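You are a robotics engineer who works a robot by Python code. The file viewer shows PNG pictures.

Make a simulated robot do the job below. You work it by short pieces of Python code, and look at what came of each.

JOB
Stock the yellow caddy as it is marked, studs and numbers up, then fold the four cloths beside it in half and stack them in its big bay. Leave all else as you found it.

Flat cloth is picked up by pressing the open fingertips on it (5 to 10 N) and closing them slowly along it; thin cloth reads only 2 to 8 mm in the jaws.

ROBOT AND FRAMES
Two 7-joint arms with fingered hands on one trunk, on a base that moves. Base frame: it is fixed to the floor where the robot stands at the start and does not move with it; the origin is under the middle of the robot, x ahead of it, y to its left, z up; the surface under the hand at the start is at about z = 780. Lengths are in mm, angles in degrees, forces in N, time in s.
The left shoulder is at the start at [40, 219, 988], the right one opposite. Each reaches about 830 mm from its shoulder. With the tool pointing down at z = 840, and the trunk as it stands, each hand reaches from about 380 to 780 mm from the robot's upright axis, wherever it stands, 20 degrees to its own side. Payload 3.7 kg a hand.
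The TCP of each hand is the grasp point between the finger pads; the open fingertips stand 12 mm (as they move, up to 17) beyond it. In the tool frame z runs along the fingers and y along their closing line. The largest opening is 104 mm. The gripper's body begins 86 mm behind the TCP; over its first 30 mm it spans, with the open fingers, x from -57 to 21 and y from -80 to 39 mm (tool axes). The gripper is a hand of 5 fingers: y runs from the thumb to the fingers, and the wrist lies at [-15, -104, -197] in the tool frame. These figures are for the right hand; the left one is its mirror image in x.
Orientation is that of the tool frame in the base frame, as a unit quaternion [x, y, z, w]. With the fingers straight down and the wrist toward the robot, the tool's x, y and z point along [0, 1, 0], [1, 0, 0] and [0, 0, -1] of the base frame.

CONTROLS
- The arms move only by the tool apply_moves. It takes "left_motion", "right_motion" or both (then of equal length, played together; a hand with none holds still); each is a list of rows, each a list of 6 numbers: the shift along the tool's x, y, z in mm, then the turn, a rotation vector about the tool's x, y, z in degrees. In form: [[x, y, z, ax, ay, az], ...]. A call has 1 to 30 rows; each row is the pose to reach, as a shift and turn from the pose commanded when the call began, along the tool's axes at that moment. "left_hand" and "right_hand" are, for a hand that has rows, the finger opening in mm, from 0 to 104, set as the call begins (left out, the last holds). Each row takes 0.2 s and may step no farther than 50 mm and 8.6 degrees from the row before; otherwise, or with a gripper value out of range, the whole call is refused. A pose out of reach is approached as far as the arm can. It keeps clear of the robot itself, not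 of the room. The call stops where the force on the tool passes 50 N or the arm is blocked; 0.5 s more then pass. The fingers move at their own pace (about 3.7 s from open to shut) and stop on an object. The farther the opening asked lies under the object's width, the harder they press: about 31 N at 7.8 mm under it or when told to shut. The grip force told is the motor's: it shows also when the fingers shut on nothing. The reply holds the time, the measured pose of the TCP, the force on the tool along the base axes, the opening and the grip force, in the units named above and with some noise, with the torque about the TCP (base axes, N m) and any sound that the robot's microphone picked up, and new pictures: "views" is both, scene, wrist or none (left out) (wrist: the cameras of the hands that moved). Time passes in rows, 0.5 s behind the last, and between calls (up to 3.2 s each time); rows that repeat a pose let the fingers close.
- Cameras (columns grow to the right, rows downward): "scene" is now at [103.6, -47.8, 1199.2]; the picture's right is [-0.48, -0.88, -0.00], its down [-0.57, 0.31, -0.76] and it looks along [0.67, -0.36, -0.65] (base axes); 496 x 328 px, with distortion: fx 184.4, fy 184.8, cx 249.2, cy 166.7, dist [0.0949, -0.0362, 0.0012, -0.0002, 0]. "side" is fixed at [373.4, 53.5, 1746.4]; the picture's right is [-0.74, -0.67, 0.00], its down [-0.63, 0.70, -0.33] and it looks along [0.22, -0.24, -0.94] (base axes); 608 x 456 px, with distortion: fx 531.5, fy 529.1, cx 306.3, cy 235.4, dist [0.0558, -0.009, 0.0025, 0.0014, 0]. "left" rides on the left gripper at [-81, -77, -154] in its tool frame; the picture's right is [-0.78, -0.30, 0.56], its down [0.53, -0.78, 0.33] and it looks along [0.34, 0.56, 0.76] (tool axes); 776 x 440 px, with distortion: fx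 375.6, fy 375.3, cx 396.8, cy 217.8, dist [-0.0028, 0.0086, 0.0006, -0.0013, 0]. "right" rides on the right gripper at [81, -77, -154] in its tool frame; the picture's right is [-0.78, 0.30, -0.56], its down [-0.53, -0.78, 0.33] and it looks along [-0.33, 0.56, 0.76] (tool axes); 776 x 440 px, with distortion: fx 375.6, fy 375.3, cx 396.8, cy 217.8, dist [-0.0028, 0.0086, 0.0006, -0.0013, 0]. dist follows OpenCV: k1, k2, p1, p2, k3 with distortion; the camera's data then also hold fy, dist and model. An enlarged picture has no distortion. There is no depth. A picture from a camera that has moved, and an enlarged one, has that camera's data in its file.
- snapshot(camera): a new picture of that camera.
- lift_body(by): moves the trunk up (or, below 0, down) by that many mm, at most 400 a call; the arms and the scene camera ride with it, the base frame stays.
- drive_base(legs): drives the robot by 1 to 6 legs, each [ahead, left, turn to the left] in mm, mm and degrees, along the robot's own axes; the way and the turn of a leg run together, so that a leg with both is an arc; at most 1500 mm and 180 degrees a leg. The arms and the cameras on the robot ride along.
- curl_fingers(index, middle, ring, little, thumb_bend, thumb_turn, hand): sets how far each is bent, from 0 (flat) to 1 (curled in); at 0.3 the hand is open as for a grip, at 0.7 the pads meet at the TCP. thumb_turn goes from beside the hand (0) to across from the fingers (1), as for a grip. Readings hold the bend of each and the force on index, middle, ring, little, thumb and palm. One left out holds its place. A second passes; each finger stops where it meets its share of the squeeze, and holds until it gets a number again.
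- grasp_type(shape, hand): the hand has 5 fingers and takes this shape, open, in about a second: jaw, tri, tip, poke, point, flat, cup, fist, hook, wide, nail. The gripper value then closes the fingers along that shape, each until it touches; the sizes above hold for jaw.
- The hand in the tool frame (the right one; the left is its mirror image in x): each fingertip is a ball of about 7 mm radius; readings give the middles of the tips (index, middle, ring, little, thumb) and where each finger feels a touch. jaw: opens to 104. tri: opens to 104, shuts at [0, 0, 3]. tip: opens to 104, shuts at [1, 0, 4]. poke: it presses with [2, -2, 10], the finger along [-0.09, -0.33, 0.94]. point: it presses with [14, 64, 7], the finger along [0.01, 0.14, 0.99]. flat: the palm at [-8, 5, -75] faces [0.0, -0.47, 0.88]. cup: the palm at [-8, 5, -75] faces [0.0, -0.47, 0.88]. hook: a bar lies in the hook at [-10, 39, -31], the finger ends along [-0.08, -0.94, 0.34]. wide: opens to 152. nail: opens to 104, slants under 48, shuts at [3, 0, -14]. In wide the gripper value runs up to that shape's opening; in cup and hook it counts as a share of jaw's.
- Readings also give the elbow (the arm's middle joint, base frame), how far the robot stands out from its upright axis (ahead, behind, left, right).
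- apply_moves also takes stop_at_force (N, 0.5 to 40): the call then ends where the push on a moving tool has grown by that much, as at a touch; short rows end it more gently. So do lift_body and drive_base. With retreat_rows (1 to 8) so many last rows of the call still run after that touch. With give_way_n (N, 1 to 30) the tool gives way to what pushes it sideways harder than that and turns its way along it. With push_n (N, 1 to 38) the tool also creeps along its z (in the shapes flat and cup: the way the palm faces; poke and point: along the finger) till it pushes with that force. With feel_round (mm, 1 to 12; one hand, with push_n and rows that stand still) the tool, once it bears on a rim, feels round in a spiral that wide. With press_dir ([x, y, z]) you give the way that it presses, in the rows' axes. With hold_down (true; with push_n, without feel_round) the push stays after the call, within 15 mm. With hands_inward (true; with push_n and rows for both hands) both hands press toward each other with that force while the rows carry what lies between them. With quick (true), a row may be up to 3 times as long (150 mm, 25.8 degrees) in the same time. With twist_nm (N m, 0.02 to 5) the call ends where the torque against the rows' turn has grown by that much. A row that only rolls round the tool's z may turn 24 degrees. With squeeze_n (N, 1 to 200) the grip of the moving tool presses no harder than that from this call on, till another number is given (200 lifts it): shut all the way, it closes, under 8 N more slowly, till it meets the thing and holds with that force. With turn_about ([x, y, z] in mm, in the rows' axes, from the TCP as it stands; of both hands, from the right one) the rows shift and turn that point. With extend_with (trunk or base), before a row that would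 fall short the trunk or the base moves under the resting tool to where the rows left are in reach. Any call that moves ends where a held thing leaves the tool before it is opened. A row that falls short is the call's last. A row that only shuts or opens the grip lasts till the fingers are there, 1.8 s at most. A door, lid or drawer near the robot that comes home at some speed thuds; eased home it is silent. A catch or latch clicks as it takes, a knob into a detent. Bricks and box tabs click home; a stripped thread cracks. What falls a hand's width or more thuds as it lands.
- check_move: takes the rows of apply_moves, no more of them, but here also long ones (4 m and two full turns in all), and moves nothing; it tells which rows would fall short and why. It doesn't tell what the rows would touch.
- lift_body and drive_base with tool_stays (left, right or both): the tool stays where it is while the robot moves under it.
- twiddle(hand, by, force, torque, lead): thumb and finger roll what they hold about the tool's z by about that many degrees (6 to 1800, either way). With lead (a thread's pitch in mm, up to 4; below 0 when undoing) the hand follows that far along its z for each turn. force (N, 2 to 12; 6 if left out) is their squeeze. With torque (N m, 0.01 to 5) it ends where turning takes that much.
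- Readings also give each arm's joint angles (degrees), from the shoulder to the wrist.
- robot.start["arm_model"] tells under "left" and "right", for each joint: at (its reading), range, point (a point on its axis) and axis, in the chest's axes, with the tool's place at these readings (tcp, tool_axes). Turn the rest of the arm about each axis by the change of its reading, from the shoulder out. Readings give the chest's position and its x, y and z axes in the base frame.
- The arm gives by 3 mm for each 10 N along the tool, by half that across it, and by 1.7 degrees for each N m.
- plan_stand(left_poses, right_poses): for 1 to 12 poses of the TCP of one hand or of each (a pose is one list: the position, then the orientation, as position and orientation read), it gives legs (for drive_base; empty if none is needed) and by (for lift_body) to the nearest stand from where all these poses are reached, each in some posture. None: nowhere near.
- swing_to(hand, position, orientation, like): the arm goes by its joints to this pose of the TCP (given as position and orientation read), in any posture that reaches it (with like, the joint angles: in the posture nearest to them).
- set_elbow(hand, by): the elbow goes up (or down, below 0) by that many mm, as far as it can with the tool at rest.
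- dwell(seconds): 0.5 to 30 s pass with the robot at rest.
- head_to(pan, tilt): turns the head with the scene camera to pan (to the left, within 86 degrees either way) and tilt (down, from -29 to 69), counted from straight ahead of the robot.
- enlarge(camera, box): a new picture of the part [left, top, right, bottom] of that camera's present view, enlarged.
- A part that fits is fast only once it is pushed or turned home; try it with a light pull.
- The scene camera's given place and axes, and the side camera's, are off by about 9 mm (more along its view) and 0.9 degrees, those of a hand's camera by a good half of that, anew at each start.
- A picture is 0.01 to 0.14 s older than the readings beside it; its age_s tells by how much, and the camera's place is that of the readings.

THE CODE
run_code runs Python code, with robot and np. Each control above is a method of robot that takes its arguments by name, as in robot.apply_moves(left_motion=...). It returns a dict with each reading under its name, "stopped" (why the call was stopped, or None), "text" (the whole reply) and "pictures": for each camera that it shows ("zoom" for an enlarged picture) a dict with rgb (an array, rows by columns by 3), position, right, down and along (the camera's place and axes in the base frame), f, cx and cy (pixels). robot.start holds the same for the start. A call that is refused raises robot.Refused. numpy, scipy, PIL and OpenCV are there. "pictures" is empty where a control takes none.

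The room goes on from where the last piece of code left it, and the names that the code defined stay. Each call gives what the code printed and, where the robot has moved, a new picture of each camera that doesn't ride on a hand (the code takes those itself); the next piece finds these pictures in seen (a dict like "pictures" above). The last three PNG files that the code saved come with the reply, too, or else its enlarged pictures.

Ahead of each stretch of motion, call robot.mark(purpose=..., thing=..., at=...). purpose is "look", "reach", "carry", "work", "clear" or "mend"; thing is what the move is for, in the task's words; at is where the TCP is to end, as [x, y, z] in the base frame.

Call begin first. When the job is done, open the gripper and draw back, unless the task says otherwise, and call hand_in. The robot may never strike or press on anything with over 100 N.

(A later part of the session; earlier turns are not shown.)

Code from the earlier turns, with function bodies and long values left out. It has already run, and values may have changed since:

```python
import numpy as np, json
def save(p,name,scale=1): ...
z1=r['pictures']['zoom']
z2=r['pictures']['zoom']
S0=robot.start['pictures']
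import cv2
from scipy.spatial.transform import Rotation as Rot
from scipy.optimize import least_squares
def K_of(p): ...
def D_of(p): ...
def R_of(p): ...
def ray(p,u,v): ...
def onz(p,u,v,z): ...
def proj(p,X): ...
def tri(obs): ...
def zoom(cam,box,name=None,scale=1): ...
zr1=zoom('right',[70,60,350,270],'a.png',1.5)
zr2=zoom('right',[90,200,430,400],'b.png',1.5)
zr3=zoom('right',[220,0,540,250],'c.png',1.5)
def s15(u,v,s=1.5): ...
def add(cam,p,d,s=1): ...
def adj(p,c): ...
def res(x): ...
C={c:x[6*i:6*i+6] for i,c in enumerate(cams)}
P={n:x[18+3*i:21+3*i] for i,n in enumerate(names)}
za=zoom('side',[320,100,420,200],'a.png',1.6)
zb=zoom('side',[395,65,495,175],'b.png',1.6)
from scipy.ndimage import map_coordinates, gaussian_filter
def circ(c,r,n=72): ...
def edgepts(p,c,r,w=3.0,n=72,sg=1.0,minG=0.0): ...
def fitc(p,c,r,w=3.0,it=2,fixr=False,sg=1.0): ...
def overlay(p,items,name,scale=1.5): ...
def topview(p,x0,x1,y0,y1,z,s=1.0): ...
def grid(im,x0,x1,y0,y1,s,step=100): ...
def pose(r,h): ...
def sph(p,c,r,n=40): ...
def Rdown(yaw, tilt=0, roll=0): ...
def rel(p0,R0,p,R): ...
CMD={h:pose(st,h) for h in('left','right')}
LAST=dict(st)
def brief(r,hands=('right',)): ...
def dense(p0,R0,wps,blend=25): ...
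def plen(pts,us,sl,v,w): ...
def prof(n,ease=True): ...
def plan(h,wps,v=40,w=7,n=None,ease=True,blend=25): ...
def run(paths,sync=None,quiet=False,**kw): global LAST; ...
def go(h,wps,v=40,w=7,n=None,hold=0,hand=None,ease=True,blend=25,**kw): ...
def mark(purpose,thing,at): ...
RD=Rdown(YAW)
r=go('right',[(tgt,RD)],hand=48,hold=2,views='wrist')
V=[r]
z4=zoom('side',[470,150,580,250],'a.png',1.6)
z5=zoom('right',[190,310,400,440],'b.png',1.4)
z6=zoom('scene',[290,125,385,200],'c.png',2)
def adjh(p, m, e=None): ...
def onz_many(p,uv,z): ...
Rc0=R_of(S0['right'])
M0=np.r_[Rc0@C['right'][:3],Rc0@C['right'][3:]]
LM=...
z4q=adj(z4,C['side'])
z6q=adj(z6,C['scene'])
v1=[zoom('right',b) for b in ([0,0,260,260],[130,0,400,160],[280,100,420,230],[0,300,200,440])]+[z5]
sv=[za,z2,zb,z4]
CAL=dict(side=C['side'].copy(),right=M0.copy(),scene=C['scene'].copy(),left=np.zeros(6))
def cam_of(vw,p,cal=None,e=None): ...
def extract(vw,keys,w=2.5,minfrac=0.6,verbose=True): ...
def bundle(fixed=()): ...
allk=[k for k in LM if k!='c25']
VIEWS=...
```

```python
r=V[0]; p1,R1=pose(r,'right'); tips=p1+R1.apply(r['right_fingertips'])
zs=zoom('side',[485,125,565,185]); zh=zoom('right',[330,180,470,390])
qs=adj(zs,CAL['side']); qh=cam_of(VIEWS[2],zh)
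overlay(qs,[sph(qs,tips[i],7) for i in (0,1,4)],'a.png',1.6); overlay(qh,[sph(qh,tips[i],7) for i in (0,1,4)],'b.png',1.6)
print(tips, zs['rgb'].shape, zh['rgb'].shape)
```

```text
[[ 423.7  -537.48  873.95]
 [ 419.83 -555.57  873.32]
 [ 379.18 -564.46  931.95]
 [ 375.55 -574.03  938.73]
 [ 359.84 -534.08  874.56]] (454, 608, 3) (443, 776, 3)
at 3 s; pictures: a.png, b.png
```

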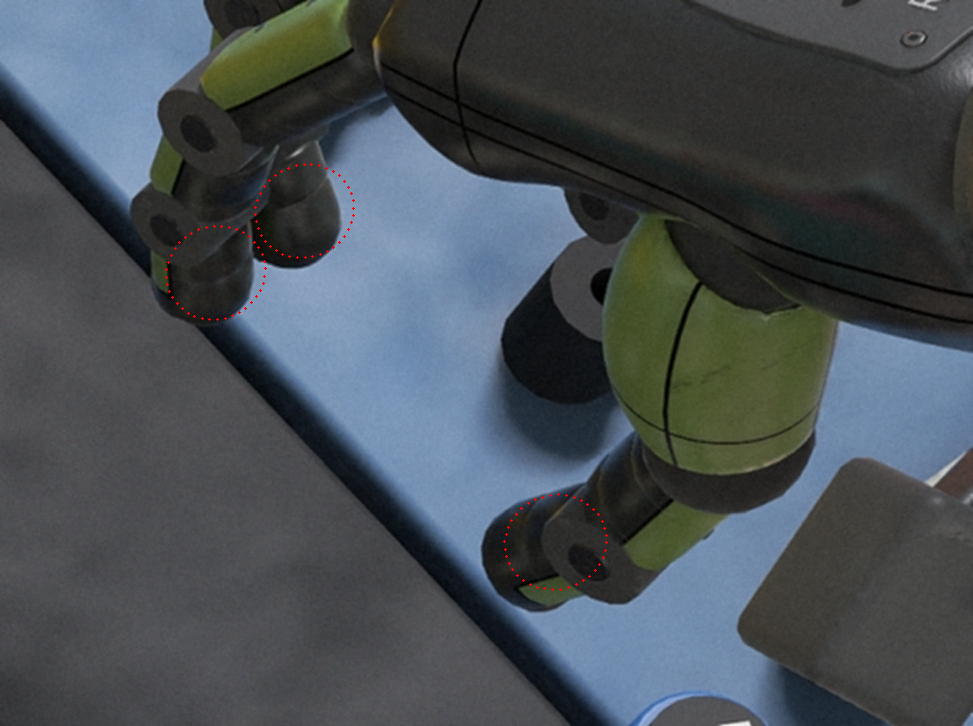

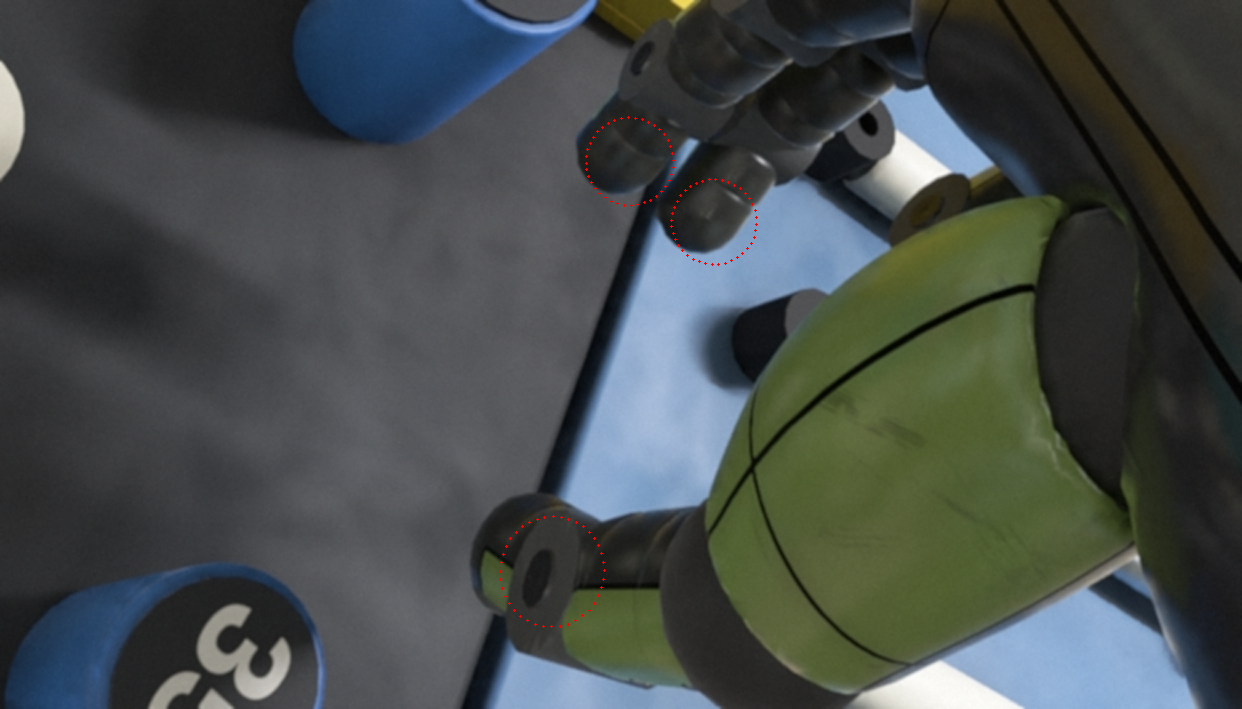

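```python
TIPOBS=[(0,(203,277),(620,151)),(1,(295,222),(701,211)),(4,(537,555),(530,555))]
for i,a,b in TIPOBS:
    X,e=tri([(qs,*s15(*a,1.6)),(qh,*s15(*b,1.6))]); print(i,X-tips[i],e)
# points fixed to the hand, seen from side and hand camera
PT=[(VIEWS[2],tips[i],[('side',zs,s15(*a,1.6)),('right',zh,s15(*b,1.6))]) for i,a,b in TIPOBS]
def bundle(verbose=True):
    keys=sorted({o[1] for vw in VIEWS for o in vw['obs']}); hv=[vw for vw in VIEWS if vw['cam'] in('right','left')]
    cs=['side','right','scene','left']; ids=[id(a) for a in hv]
    x0=np.concatenate([CAL[c] for c in cs]+[vw['e'] for vw in hv]+[LM[k] for k in keys]); o1=24; o2=24+6*len(hv)
    for vw in VIEWS:
        vw['n']=[cv2.undistortPoints(np.array(uv,float).reshape(-1,1,2),K_of(p),D_of(p))[:,0] for p,k,uv in vw['obs']]
    def f(x):
        cal={c:x[6*i:6*i+6] for i,c in enumerate(cs)}; L={k:x[o2+4*i:o2+4*i+4] for i,k in enumerate(keys)}; r=[]
        E=lambda vw: x[o1+6*ids.index(id(vw)):o1+6*ids.index(id(vw))+6]
        for vw in VIEWS:
            e=None
            if vw['cam'] in('right','left'):
                e=E(vw); r.append(e/np.array([1.2,1.2,1.2,.15,.15,.15]))
            if not vw['obs']: continue
            q=cam_of(vw,vw['obs'][0][0],cal,e); Rq=R_of(q); o=q['position']
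            for (p,k,uv),n in zip(vw['obs'],vw['n']):
                d=np.c_[n,np.ones(len(n))]@Rq; v=L[k]; X=o+d*((v[2]-o[2])/d[:,2])[:,None]
                r.append((np.hypot(X[:,0]-v[0],X[:,1]-v[1])-v[3])/(0.6 if vw['cam']!='scene' else 2))
        for vw,X,ob in PT:
            e=E(vw); cp=vw['pics'][0]['position']; Xe=cp+e[:3]+Rot.from_rotvec(np.radians(e[3:])).apply(X-cp)
            for c,p,uv in ob:
                q=adj(p,cal[c]) if c=='side' else adjh(p,cal[c],e); o,d=ray(q,*uv); w=Xe-o; r.append((w-d*(w@d))/0.8)
        for c in cs:
            s=(3.5,.35) if c in('right','left') else (6,.55); r+= [cal[c][:3]/s[0],cal[c][3:]/s[1]]
        for grp in (('h1','h2','h3','h4','h25','h35','h50'),('fA','fB','fC','fD'),('pL','pLb'),('pM','pMb'),('pS','pSb')):
            hs=np.array([L[k][2] for k in grp if k in L])
            if len(hs)>1: r.append((hs-hs.mean())/0.1)
        for k in keys: r.append((L[k]-LM[k])/20)
        return np.concatenate(r)
    s=least_squares(f,x0,loss='soft_l1',f_scale=3); x=s.x
    for i,c in enumerate(cs): CAL[c]=x[6*i:6*i+6]
    for i,vw in enumerate(hv): vw['e']=x[o1+6*i:o1+6*i+6]
    for i,k in enumerate(keys): LM[k]=x[o2+4*i:o2+4*i+4]
    if verbose: print('cost',s.cost,len(s.fun)); print({c:CAL[c] for c in('side','right')}); print([vw['e'] for vw in hv])
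bundle()
sq=lambda p: adj(p,CAL['side'])
X,e=tri([(sq(z2),339,57),(cam_of(VIEWS[1],zr2),*s15(1069,71)),(cam_of(VIEWS[2],V[0]['pictures']['right']),*s15(554,241))]); print('c50',X,e); LM['c50'][:3]=X
X,e=tri([(sq(z4),*s15(478,325,1.6)),(cam_of(VIEWS[1],zr2),*s15(818,509)),(cam_of(VIEWS[2],z5),*s15(467,355,1.4))]); print('c35',X,e); LM['c35'][:3]=X
X,e=tri([(sq(z2),456,118),(cam_of(VIEWS[1],zr2),*s15(1028,370))]); print('c25 old',X,e); LM['c25n'][:3]=onz(sq(z4),*s15(621,274,1.6),X[2])
for k in allk: print(k,LM[k])
print('table',tri([(sq(S0['side']),*s15(670,415,2)),(cam_of(VIEWS[1],zr3),*s15(151,58))]), tri([(sq(z1),111,426),(cam_of(VIEWS[1],zr3),*s15(181,25))]))
print('peg',tri([(sq(zb),*s15(427,143,1.6)),(cam_of(VIEWS[2],V[0]['pictures']['right']),*s15(678,85))]))
```

```text
0 [0.89 2.12 0.3 ] [0.0, 0.0]
1 [-0.19  4.02  2.03] [0.1, 0.1]
4 [0.81 4.98 2.15] [0.1, 0.1]
cost 88.72975883538183 2034
{'side': array([-2.69, -5.56, -0.72,  0.09,  0.1 ,  0.16]), 'right': array([-0.09,  3.68,  1.72, -0.21, -0.23, -0.22])}
[array([ 0.51,  0.07,  0.28,  0.  ,  0.02, -0.03]), array([-0.32,  0.28, -0.25,  0.02, -0.02,  0.01])]
c50 [ 470.93 -522.49  852.09] [0.7, 0.1, 0.6]
c35 [ 338.79 -504.2   846.69] [0.5, 0.4, 0.1]
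c25 old [ 392.72 -544.95  841.54] [0.4, 0.4]
h1 [ 602.33 -343.39  807.79   19.15]
h2 [ 591.75 -393.71  807.79   19.19]
h3 [ 581.17 -444.05  807.78   19.22]
h4 [ 570.58 -494.34  807.74   19.23]
h25 [ 665.8  -354.57  807.84   13.27]
h35 [ 653.53 -412.71  807.82   16.71]
h50 [ 639.24 -480.46  807.78   20.73]
pL [ 442.79 -299.1   801.99   27.79]
pM [ 344.26 -372.77  802.09   22.83]
pS [ 417.83 -441.95  801.96   17.92]
c35 [ 338.79 -504.2   846.69   13.96]
c50 [ 470.93 -522.49  852.09   17.3 ]
fA [ 512.26 -369.19  840.73    3.99]
fB [ 476.13 -426.83  840.72    3.99]
fC [ 421.02 -383.17  840.73    3.95]
fD [ 331.16 -435.03  840.74    4.06]
pLb [ 442.76 -299.13  802.01    5.8 ]
pMb [ 344.26 -372.81  802.12    5.82]
pSb [ 417.79 -442.    801.96    5.8 ]
c25n [ 320.09 -544.02  841.54   10.71]
table (array([ 590.3 , -276.62,  785.76]), [0.0, 0.0]) (array([ 612.48, -275.02,  787.26]), [0.5, 0.5])
peg (array([ 594.05, -568.8 ,  865.03]), [0.5, 0.5])
at 3 s; pictures: none, as the robot has not moved
```

```python
mark('reach','25 uF capacitor',[320.1,-544,836])
r=go('right',[([320.1,-544,864],RD)],hand=44,v=30,views='wrist')
def newview(r,boxes,keys,h='right',verbose=True,fit=True,w=2.5):
    vw=dict(cam=h,pics=[zoom(h,b) for b in boxes],e=np.zeros(6),r=r)
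    if keys: extract(vw,keys,verbose=verbose,w=w)
    return vw
def boxof(q,X,half):
    u,v=proj(q,X)[0]; H,W=q['rgb'].shape[:2]; hw=half*W/H
    u=np.clip(u,hw,W-hw); v=np.clip(v,half,H-half); return [float(u-hw),float(v-half),float(u+hw),float(v+half)]
q=adjh(r['pictures']['right'],CAL['right'])
z=adjh(zoom('right',boxof(q,LM['c25n'][:3],90)),CAL['right'])
p1,R1=pose(r,'right'); tips=p1+R1.apply(r['right_fingertips'])
overlay(z,[circ(v[:3],v[3]) for k,v in LM.items() if k!='c25']+[sph(z,tips[i],7) for i in (0,1,4)],'a.png')
print(fitc(z,LM['c25n'][:3],10.7)[:3],fitc(z,LM['c35'][:3],13.9)[:3])
```

```text
t=4.9 stop=None
 right p=[319.0, -543.0, 865.9] F=[0.3, 0.0, 0.2] M=[0.0, 0.06, 0.0] w=44.2 gf=0.0 ff=[0.0, 0.0, 0.1, 0.0, 0.0, 0.1]
 right joints allow a turn about the tool's z of: [190.0, -100.0]
(array([ 319.02, -544.21,  841.54]), np.float64(10.734846785320068), np.float64(0.8857142857142857)) (array([ 337.83, -505.08,  846.69]), np.float64(14.002301359927193), np.float64(0.9583333333333334))
at 5 s; pictures: scene, side, a.png
```

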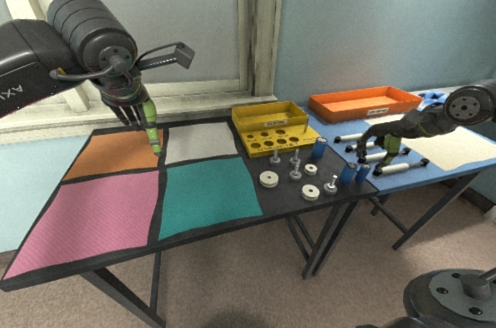

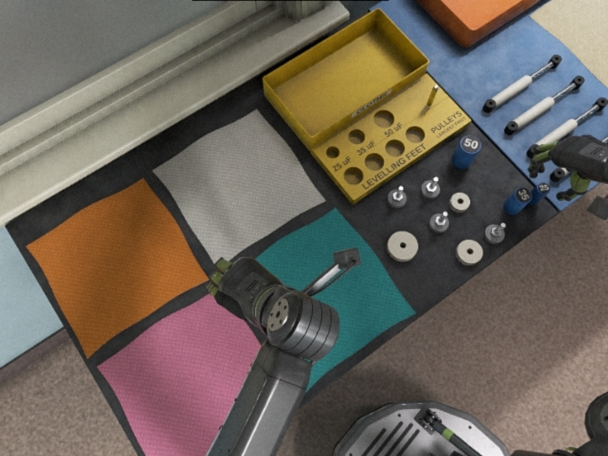

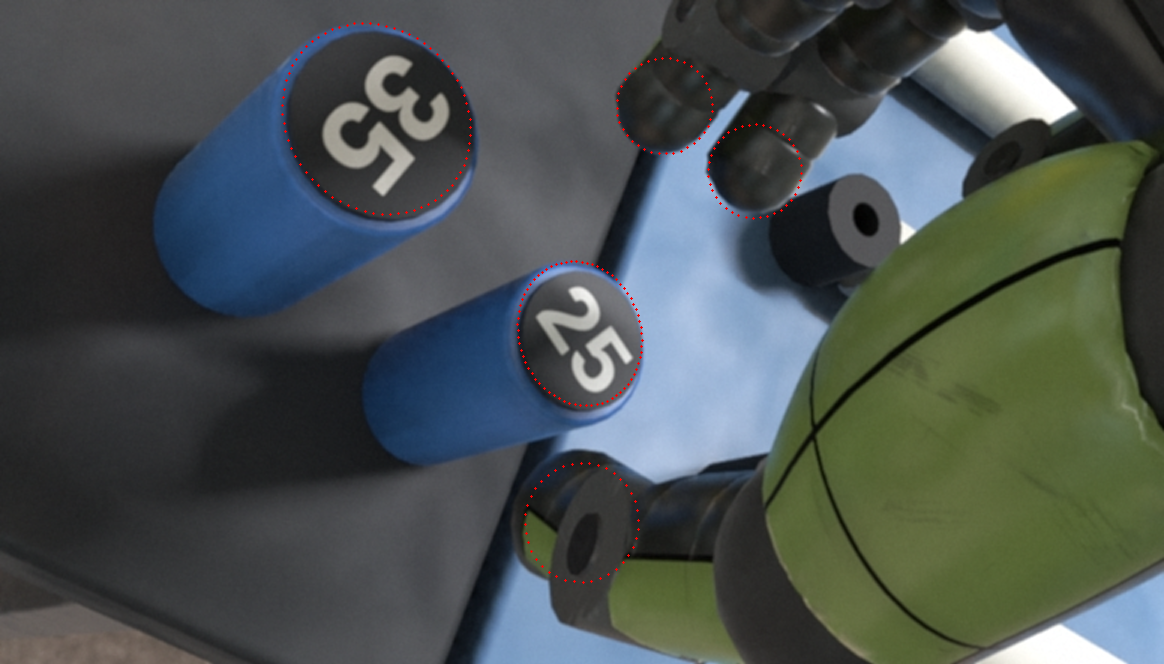

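```python
def resync(h,r,k=0.35):
    pm,Rm=pose(r,h); pc,Rc=CMD[h]; CMD[h]=(pm,Rc*Rot.from_rotvec(k*(Rc.inv()*Rm).as_rotvec()))
def run(paths,sync=None,quiet=False,**kw):
    global LAST
    args={h+'_motion':[[float(x) for x in rel(*CMD[h],p,R)] for p,R in pa] for h,pa in paths.items()}
    r=robot.apply_moves(**args,**kw); LAST=r
    for h,pa in paths.items():
        pm,Rm=pose(r,h); F=np.linalg.norm(r[h+'_ft_force'])
        if sync or (sync is None and (r['stopped'] or 'push_n' in kw or 'give_way_n' in kw or np.linalg.norm(pm-pa[-1][0])>6)): CMD[h]=(pm,Rm)
        else:
            CMD[h]=(np.array(pa[-1][0]),pa[-1][1])
            if F<2.5: resync(h,r)
    if not quiet: brief(r,tuple(paths))
    return r
def still(h,n=1,**kw): return run({h:[CMD[h]]*n},**kw)
def tipsinfo(r,h='right'): print('  tips',[r[h+'_fingertips'][i] for i in(0,1,4)])
resync('right',r)
r=go('right',[([319.3,-544.2,836],RD)],v=20)
r=still('right',1,right_hand=0,squeeze_n=14); tipsinfo(r)
```

```text
t=6.1 stop=None
 right p=[319.5, -544.3, 835.7] F=[0.2, -0.2, 0.2] M=[0.04, 0.04, 0.02] w=44.2 gf=0.0 ff=[0.0, 0.0, 0.0, 0.1, 0.0, 0.0]
 right joints allow a turn about the tool's z of: [190.0, -110.0]
t=8.0 stop=None
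 right p=[319.6, -544.4, 836.1] F=[0.2, -0.1, 0.3] M=[0.03, 0.05, 0.01] w=18.5 gf=14.3 ff=[6.7, 7.5, 0.0, 0.0, 12.9, 0.0]
 right joints allow a turn about the tool's z of: [190.0, -110.0]
  tips [[8.2, 13.9, 3.6], [-8.8, 16.1, 2.7], [1.2, -17.1, 3.2]]
at 8 s; pictures: scene, side
```

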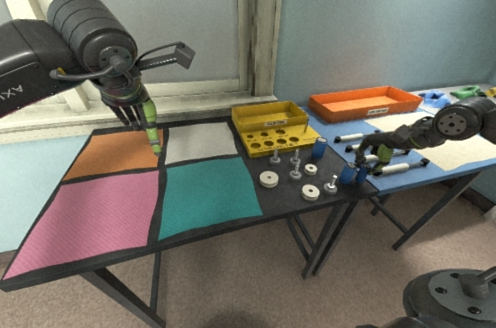

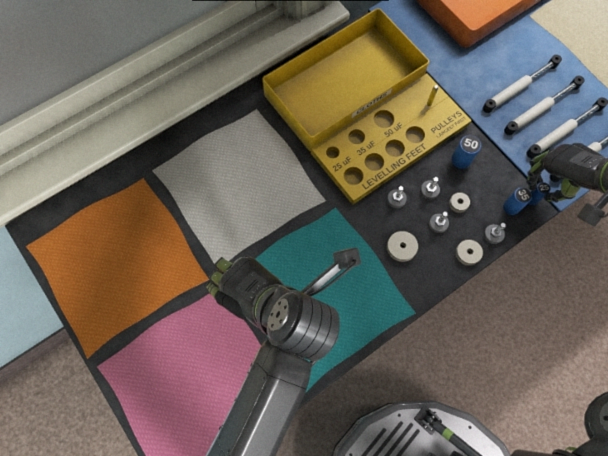

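```python
zg=zoom('right',[250,220,480,400]); qg=adjh(zg,CAL['right']); rg=LAST
h=LM['h25']
mark('carry','25 uF capacitor',[h[0],h[1],840])
p=CMD['right'][0]
r=go('right',[([p[0],p[1],925],RD,25),([h[0],h[1],925],RD,45),([h[0],h[1],866],RD)],views='wrist'); tipsinfo(r)
q=adjh(r['pictures']['right'],CAL['right']); p1,R1=pose(r,'right')
zz=zoom('right',boxof(q,p1-[0,0,30],80)); z=adjh(zz,CAL['right'])
overlay(qg,[circ([319.3,-544.2,841.5],10.7),circ([319.3,-544.2,786.5],12)],'a.png',1.3)
overlay(z,[circ(p1+[0,0,5.5],10.7),circ(p1-[0,0,49.5],12),circ(h[:3],h[3])],'b.png',1.5)
zs=zoom('side',[300,110,390,180],'c.png',1.4)
```

```text
t=11.5 stop=None
 right p=[666.4, -354.8, 864.4] F=[0.2, 0.6, -0.5] M=[-0.07, 0.02, -0.03] w=18.5 gf=14.2 ff=[6.7, 7.4, 0.1, 0.0, 13.0, 0.0]
 right joints allow a turn about the tool's z of: [20.0, -40.0]
  tips [[8.2, 13.9, 3.6], [-8.8, 16.1, 2.7], [1.2, -17.1, 3.2]]
at 11 s; pictures: scene, side, a.png, b.png, c.png
```

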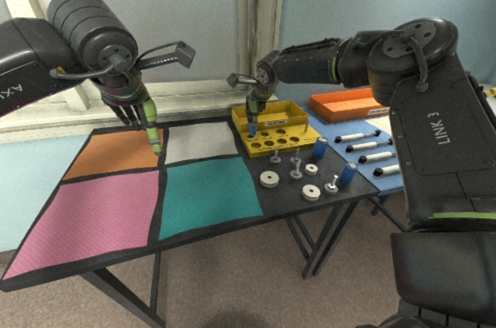

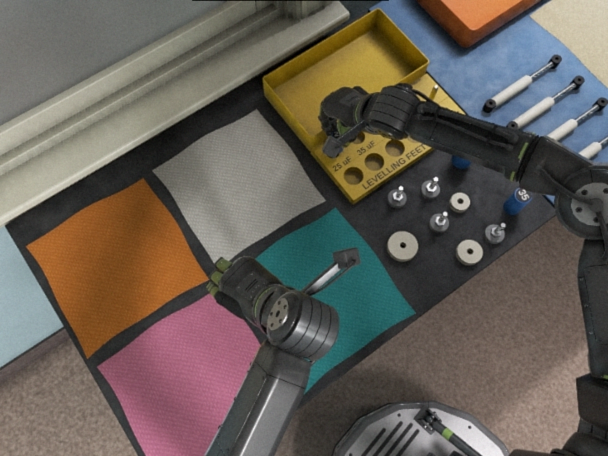

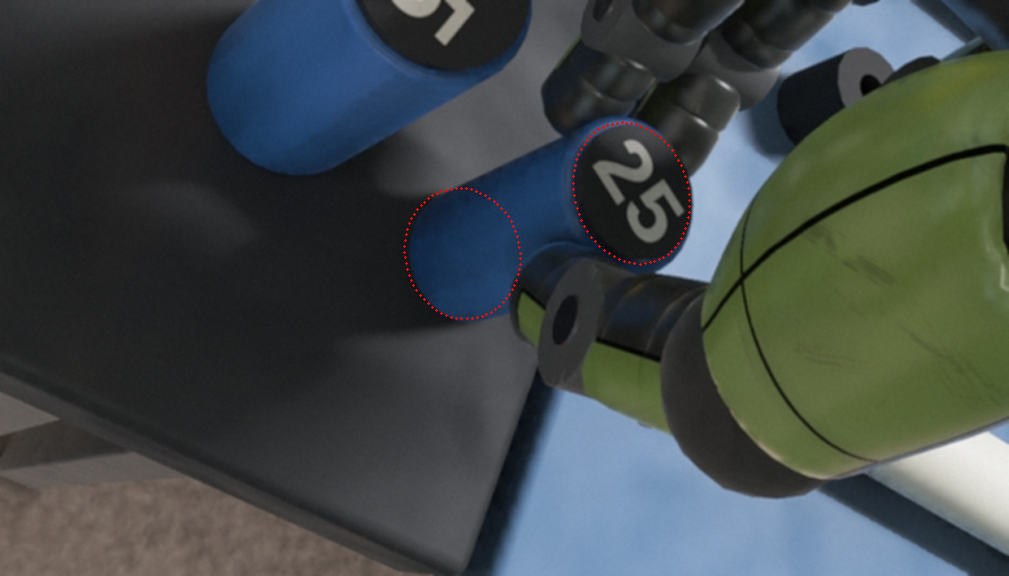

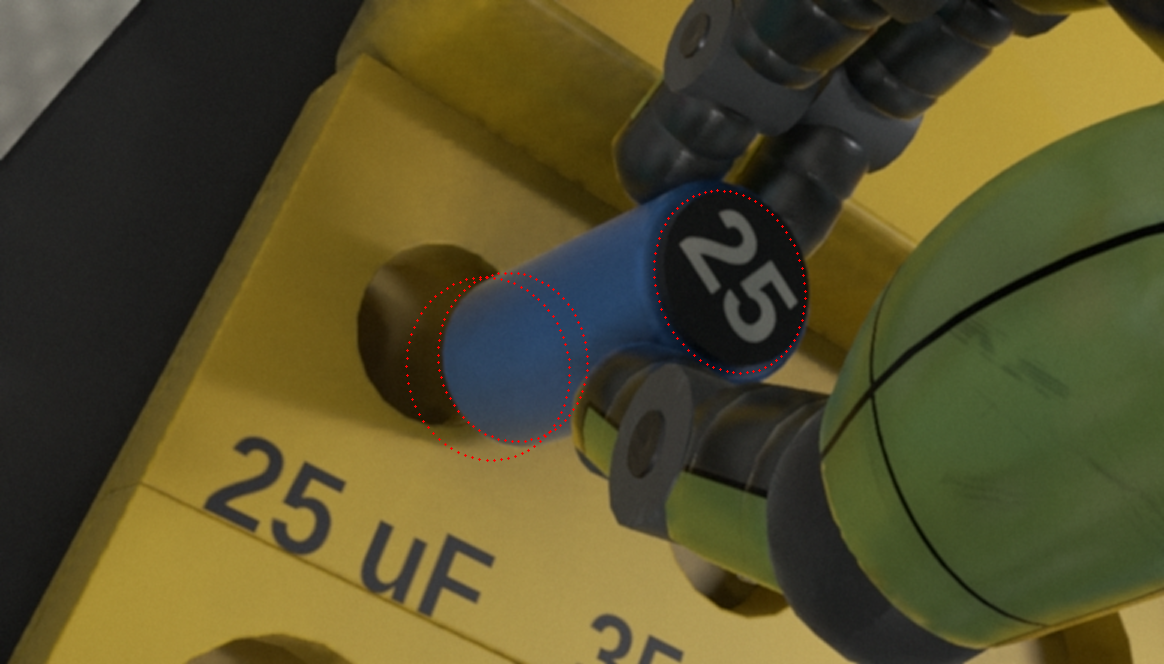

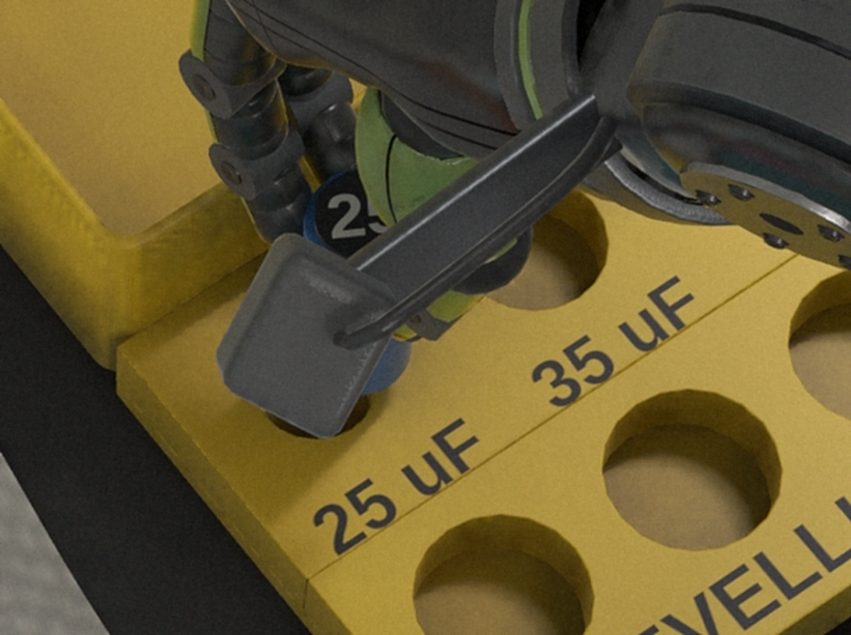

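```python
print(r['right_joint angles'],r['right_elbow'],r['chest position'],r['robot x, y, heading'],r['right_orientation'])
for k in('h1','h2'):
    print(k,fitc(sq(zs),LM[k][:3],19.2)[:3],LM[k])
zw=zoom('right',[120,150,560,440]); z=adjh(zw,CAL['right'])
overlay(z,[circ(LM[k][:3],LM[k][3]) for k in('h1','h2','h3','h4','h25','h35','h50')],'a.png',1.5)
save(r['pictures']['right'],'b.png',1.5)
```

```text
[-57.0, 145.7, 37.0, 63.2, 109.8, -43.8, 33.5] [274.1, -388.1, 1120.1] [2.4, -1.4, 986.7] [-1.7, -3.3, 0.2] [0.777, 0.63, -0.001, -0.003]
h1 (array([ 602.16, -343.43,  807.79]), np.float64(19.337719025659045), np.float64(1.0)) [ 602.33 -343.39  807.79   19.15]
h2 (array([ 591.59, -393.78,  807.79]), np.float64(19.335477057557032), np.float64(1.0)) [ 591.75 -393.71  807.79   19.19]
at 11 s; pictures: a.png, b.png
```

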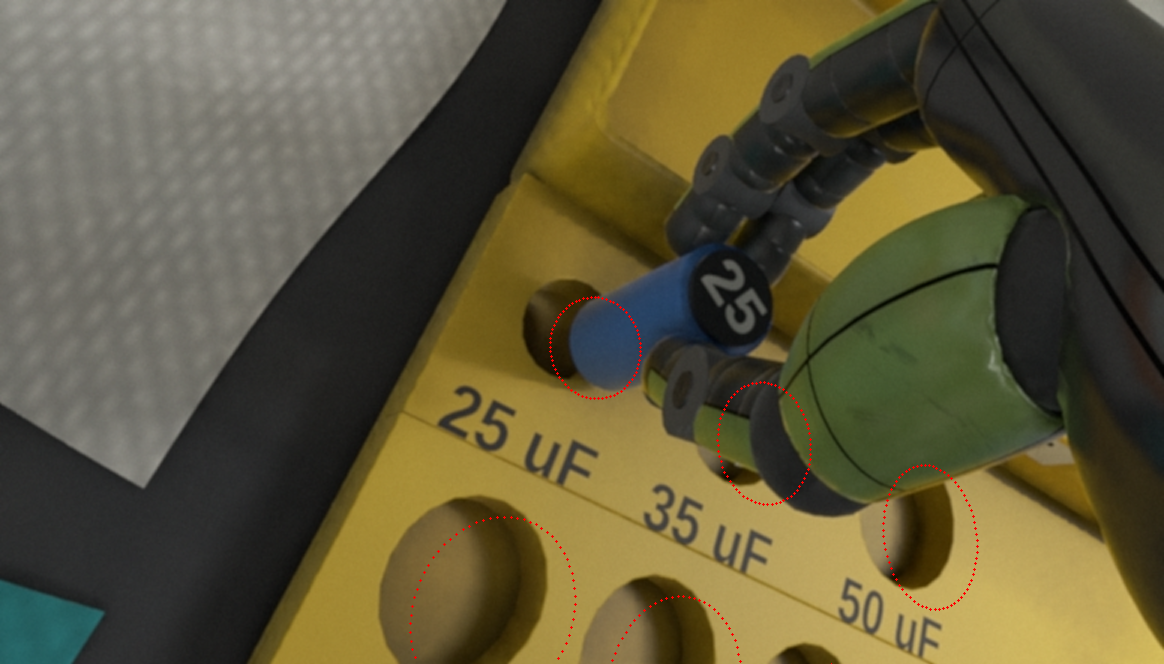

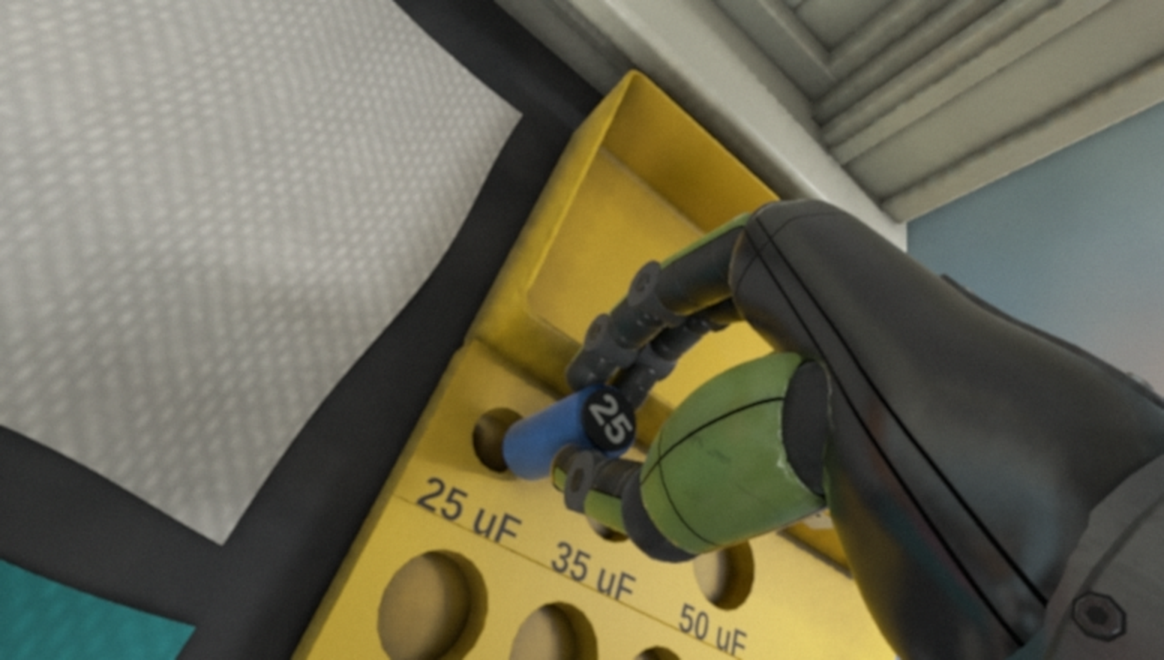

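```python
def gradimg(p,sg=1.2):
    g=0
    for i in range(3):
        a=gaussian_filter(p['rgb'][...,i].astype(np.float32),sg); gy,gx=np.gradient(a); g=g+gx**2+gy**2
    return np.sqrt(np.sqrt(g))
def coarse(vw,keys,rng=14,step=1.0):
    best=None; X=np.concatenate([circ(LM[k][:3],LM[k][3],48) for k in keys]); p=vw['pics'][0]; G=gradimg(p,2); q=cam_of(vw,p); H,W=G.shape
    for dx in np.arange(-rng,rng+.1,step):
        for dy in np.arange(-rng,rng+.1,step):
            uv=proj(q,X+[dx,dy,0]); s=map_coordinates(G,[uv[:,1],uv[:,0]],order=1,cval=float(np.median(G))).mean()
            if best is None or s>best[0]: best=(s,dx,dy)
    vw['e']=vw['e']-[best[1],best[2],0,0,0,0]; return best
def fitview(vw,keys,ws=(2.5,1.2,0.8),sig=(5,5,4,.4,.4,.4),e0=None):
    e0=np.zeros(6) if e0 is None else e0
    for w in ws:
        obs=[]
        for p in vw['pics']:
            q=cam_of(vw,p)
            for k in keys:
                if ((LM[k][:3]-q['position'])@q['along'])<20: continue
                E=edgepts(q,LM[k][:3],LM[k][3],w=w,n=60,minG=0.25)
                if len(E)>12: obs.append((p,k,np.array([e[0] for e in E])))
        def f(e):
            r=[(e-e0)/np.array(sig)*0.3]
            for p,k,uv in obs:
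                X,_=onz_many(cam_of(vw,p,e=e),uv,LM[k][2]); r.append(np.hypot(X[:,0]-LM[k][0],X[:,1]-LM[k][1])-LM[k][3])
            return np.concatenate(r)
        s=least_squares(f,vw['e'],loss='cauchy',f_scale=0.3); vw['e']=s.x
    res=s.fun[6:]; i=0; vw['obs']=[]; info={}
    for p,k,uv in obs:
        m=np.abs(res[i:i+len(uv)])<0.45; i+=len(uv); info[k]=info.get(k,0)+int(m.sum())
        if m.sum()>24: vw['obs'].append((p,k,uv[m][::2]))
    print('view e',vw['e'],info)
def toLM(vw,X):
    e=vw['e']; cp=vw['pics'][0]['position']; return cp+e[:3]+Rot.from_rotvec(np.radians(e[3:])).apply(np.array(X)-cp)
def toTold(vw,X):
    e=vw['e']; cp=vw['pics'][0]['position']; return cp+Rot.from_rotvec(np.radians(e[3:])).inv().apply(np.array(X)-cp-e[:3])
HK=['h1','h2','h3','h4','h25','h35','h50']
vw=dict(cam='right',pics=[zw,zz,zoom('right',[230,340,480,440])],e=np.zeros(6),r=r); print(coarse(vw,['h1','h2','h25','h50'])); fitview(vw,['h1','h2','h25','h50','h35'])
print('hole in told frame',toTold(vw,LM['h25'][:3]),'tcp',p1)
z=cam_of(vw,zw); overlay(z,[circ(LM[k][:3],LM[k][3]) for k in HK],'a.png',1.5)
zt_=adjh(zz,CAL['right']); print('top',fitc(zt_,p1+[0,0,5.5],10.7,w=1.5)[:3],'bottom',fitc(zt_,p1-[0,0,49.5],11.8,w=1.5,fixr=True)[:3])
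```

```text
(np.float32(2.8071048), np.float64(3.0), np.float64(8.0))
view e [-3.75 -6.18  1.85 -0.3  -0.22 -0.38] {'h1': 93, 'h2': 59, 'h25': 110, 'h50': 70, 'h35': 92}
hole in told frame [ 669.33 -346.9   805.31] tcp [ 666.4 -354.8  864.4]
top (array([ 666.37, -355.26,  869.9 ]), np.float64(10.994022030573104), np.float64(0.7285714285714285)) bottom (array([ 666.04, -355.24,  814.9 ]), 11.8, np.float64(0.7076923076923077))
at 11 s; pictures: a.png
```

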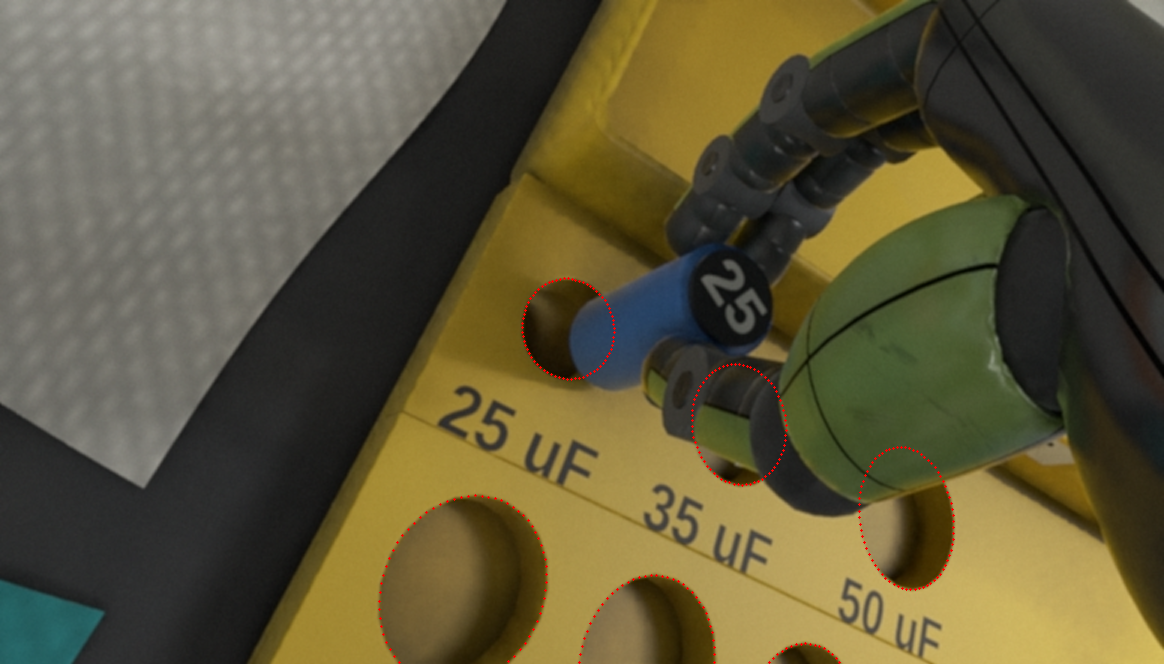

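```python
VIEWS.append(vw)
t=CMD['right'][0]+[3.3,8.3,0]
r=go('right',[([t[0],t[1],861],RD,2),([t[0],t[1],832],RD)],v=6,stop_at_force=5,views='wrist'); tipsinfo(r)
zoom('right',[250,220,480,400],'a.png',1.3);
```

```text
t=13.6 stop=stopped in row 8 (right hand): the force on the tool changed by as much as was asked; the commanded pose now lies on the row's line, as far along as the tool got
 right p=[670.6, -347.1, 844.6] F=[-0.3, 0.3, 1.7] M=[0.0, 0.01, 0.01] w=18.5 gf=14.4 ff=[6.5, 9.7, 0.0, 0.1, 13.5, 0.1]
 right joints allow a turn about the tool's z of: [20.0, -40.0] | stopped in row 8 (right hand): the force on the tool changed by as much as was asked; the commanded pose now lies on the row's line, as far along as the tool got
  tips [[8.2, 13.9, 3.6], [-8.8, 16.1, 2.7], [0.0, -16.4, 2.7]]
at 14 s; pictures: scene, side, a.png
```

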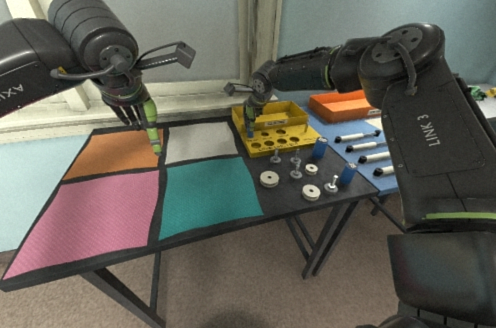

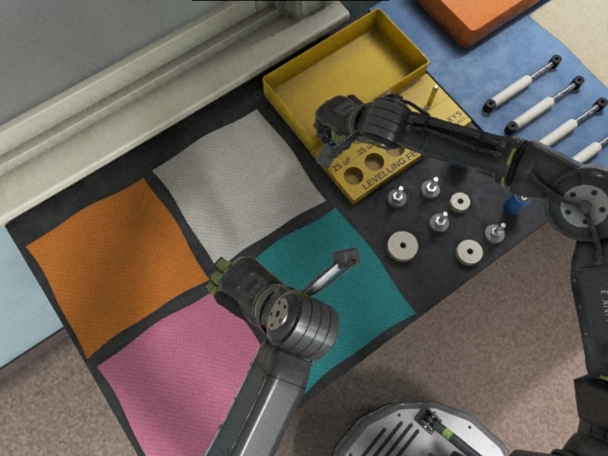

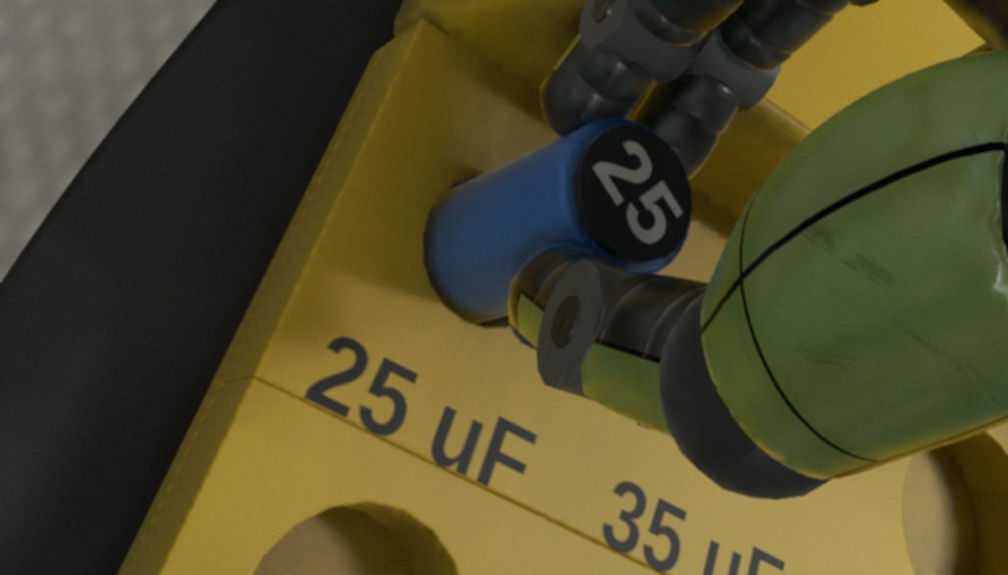

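```python
z=sq(za); overlay(z,[circ(LM[k][:3]-[0,0,d],LM[k][3],36) for k in('h1','h50','h25') for d in(10,15,20)],'a.png',2)
z=cam_of(VIEWS[3],zw); overlay(z,[circ(LM[k][:3]-[0,0,d],LM[k][3],48) for k in('h1','h50') for d in(10,15,20)],'b.png',1.5)
zs=zoom('side',[300,105,380,165],'c.png',1.5)
```

```text
at 14 s; pictures: a.png, b.png, c.png
```

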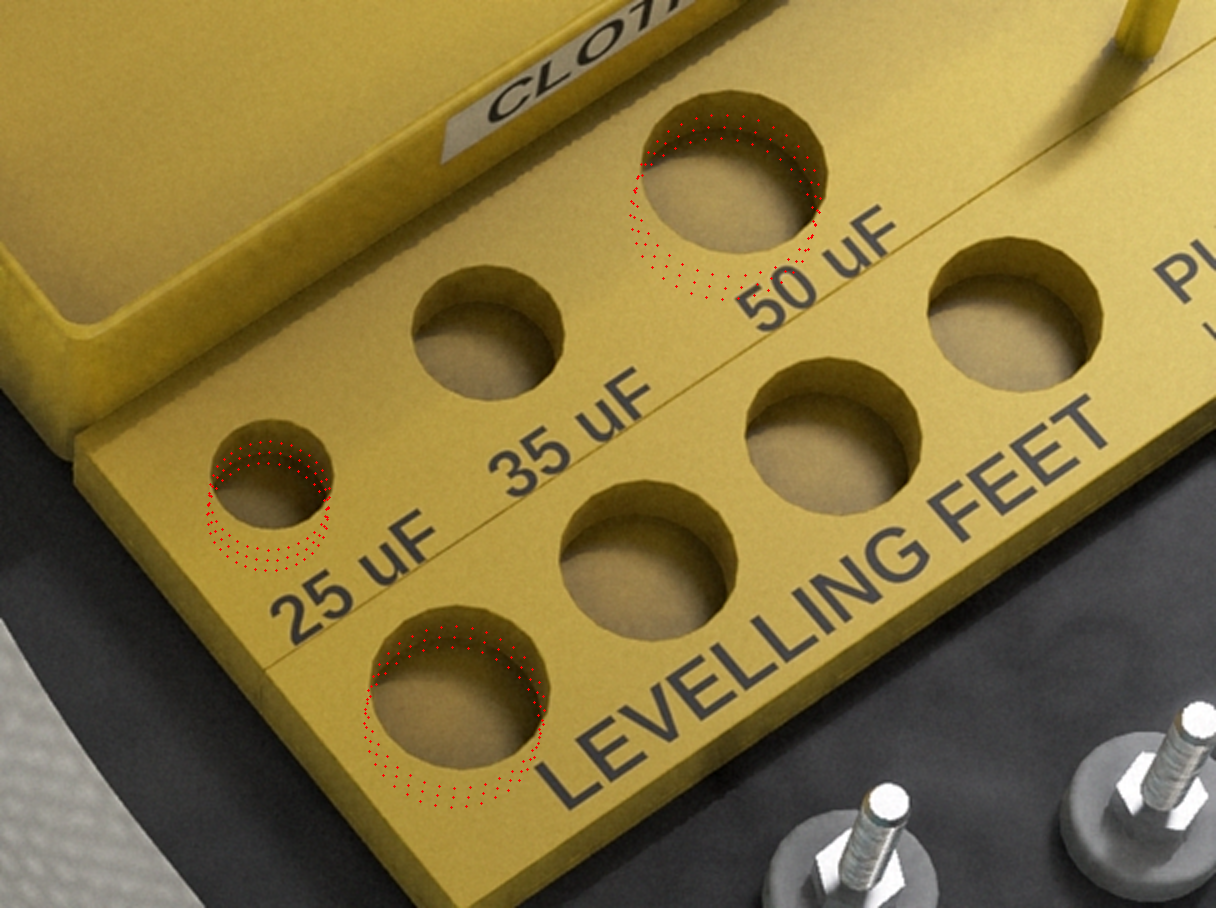

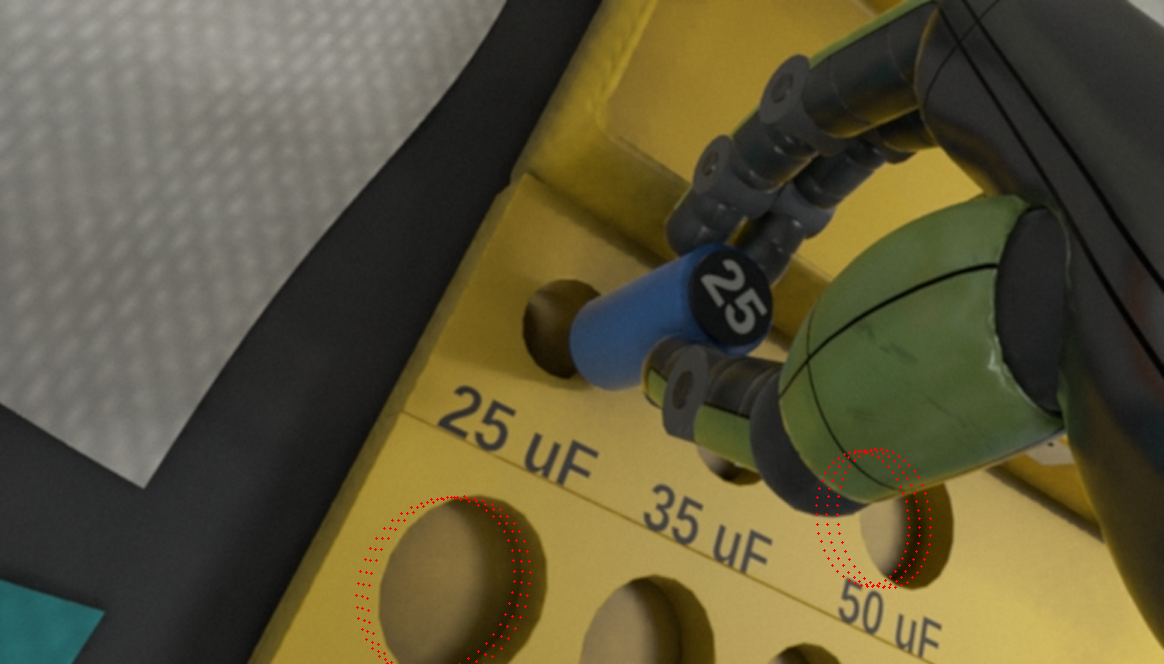

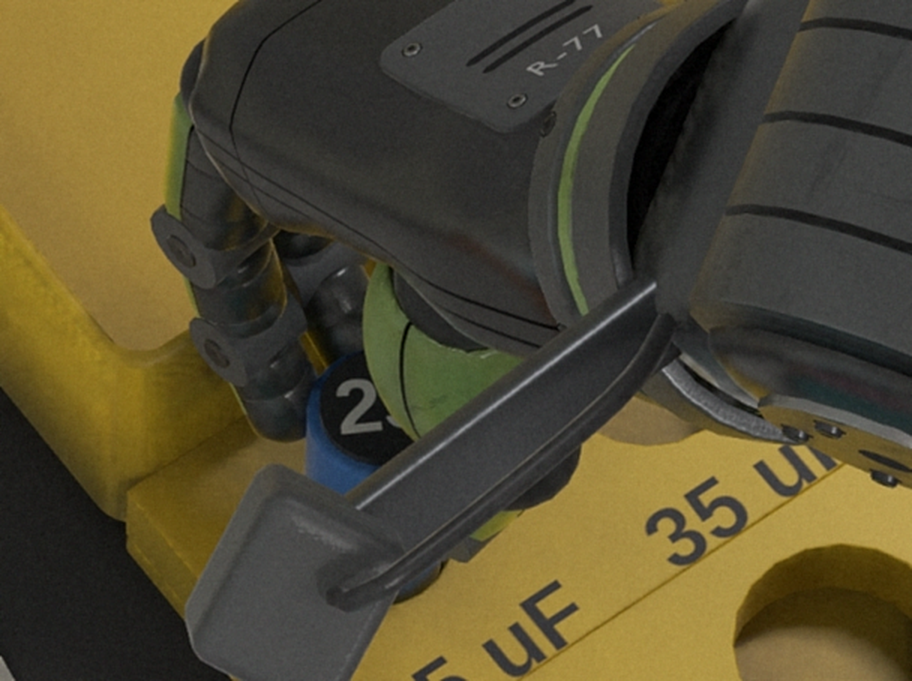

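```python
p1,R1=pose(r,'right')
vw=dict(cam='right',pics=[zoom('right',[120,150,560,440]),zoom('right',[250,220,480,400])],e=VIEWS[3]['e'].copy(),r=r); fitview(vw,['h1','h2','h25','h50'])
print('hole told',toTold(vw,LM['h25'][:3]),'tcp',p1)
zt_=adjh(vw['pics'][1],CAL['right']); print('top',fitc(zt_,p1+[0,0,5.5],10.7,w=1.5)[:3])
print([l for l in r['text'].split('\n') if 'touch' in l or 'feel' in l])
print({k:v for k,v in r.items() if k.startswith('right')})
```

```text
view e [-3.59 -6.16  3.32 -0.06 -0.18 -0.37] {'h1': 56, 'h2': 22, 'h25': 80, 'h50': 66}
hole told [ 669.4  -347.85  804.24] tcp [ 670.6 -347.1  844.6]
top (array([ 669.91, -347.27,  850.1 ]), np.float64(10.95518427731816), np.float64(0.7323943661971831))
['right_touch: [[6.0, 10.1, 3.8], [-7.3, 11.3, 3.2], -, -, [0.4, -12.3, 2.3]]']
{'right_position': [670.6, -347.1, 844.6], 'right_orientation': [0.777, 0.63, 0.0, 0.004], 'right_ft_force': [-0.3, 0.3, 1.7], 'right_moment': [0.0, 0.01, 0.01], 'right_grip_width': 18.5, 'right_grip_force': 14.4, 'right_shape': 'tri', 'right_bend': [0.65, 0.64, 1.0, 1.0, 0.62, 1.0], 'right_finger forces': [6.5, 9.7, 0.0, 0.1, 13.5, 0.1], 'right_fingertips': [[8.2, 13.9, 3.6], [-8.8, 16.1, 2.7], [-24.8, -4.7, -64.9], [-37.0, -5.6, -70.4], [0.0, -16.4, 2.7]], 'right_touch': [[6.0, 10.1, 3.8], [-7.3, 11.3, 3.2], None, None, [0.4, -12.3, 2.3]], 'right_joint angles': [-58.8, 146.9, 35.9, 63.9, 107.8, -40.9, 36.7], 'right_elbow': [280.9, -381.9, 1114.1], "right joints allow a turn about the tool's z of": [20.0, -40.0]}
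at 14 s; pictures: 045_zoom.png, 046_zoom.png
```

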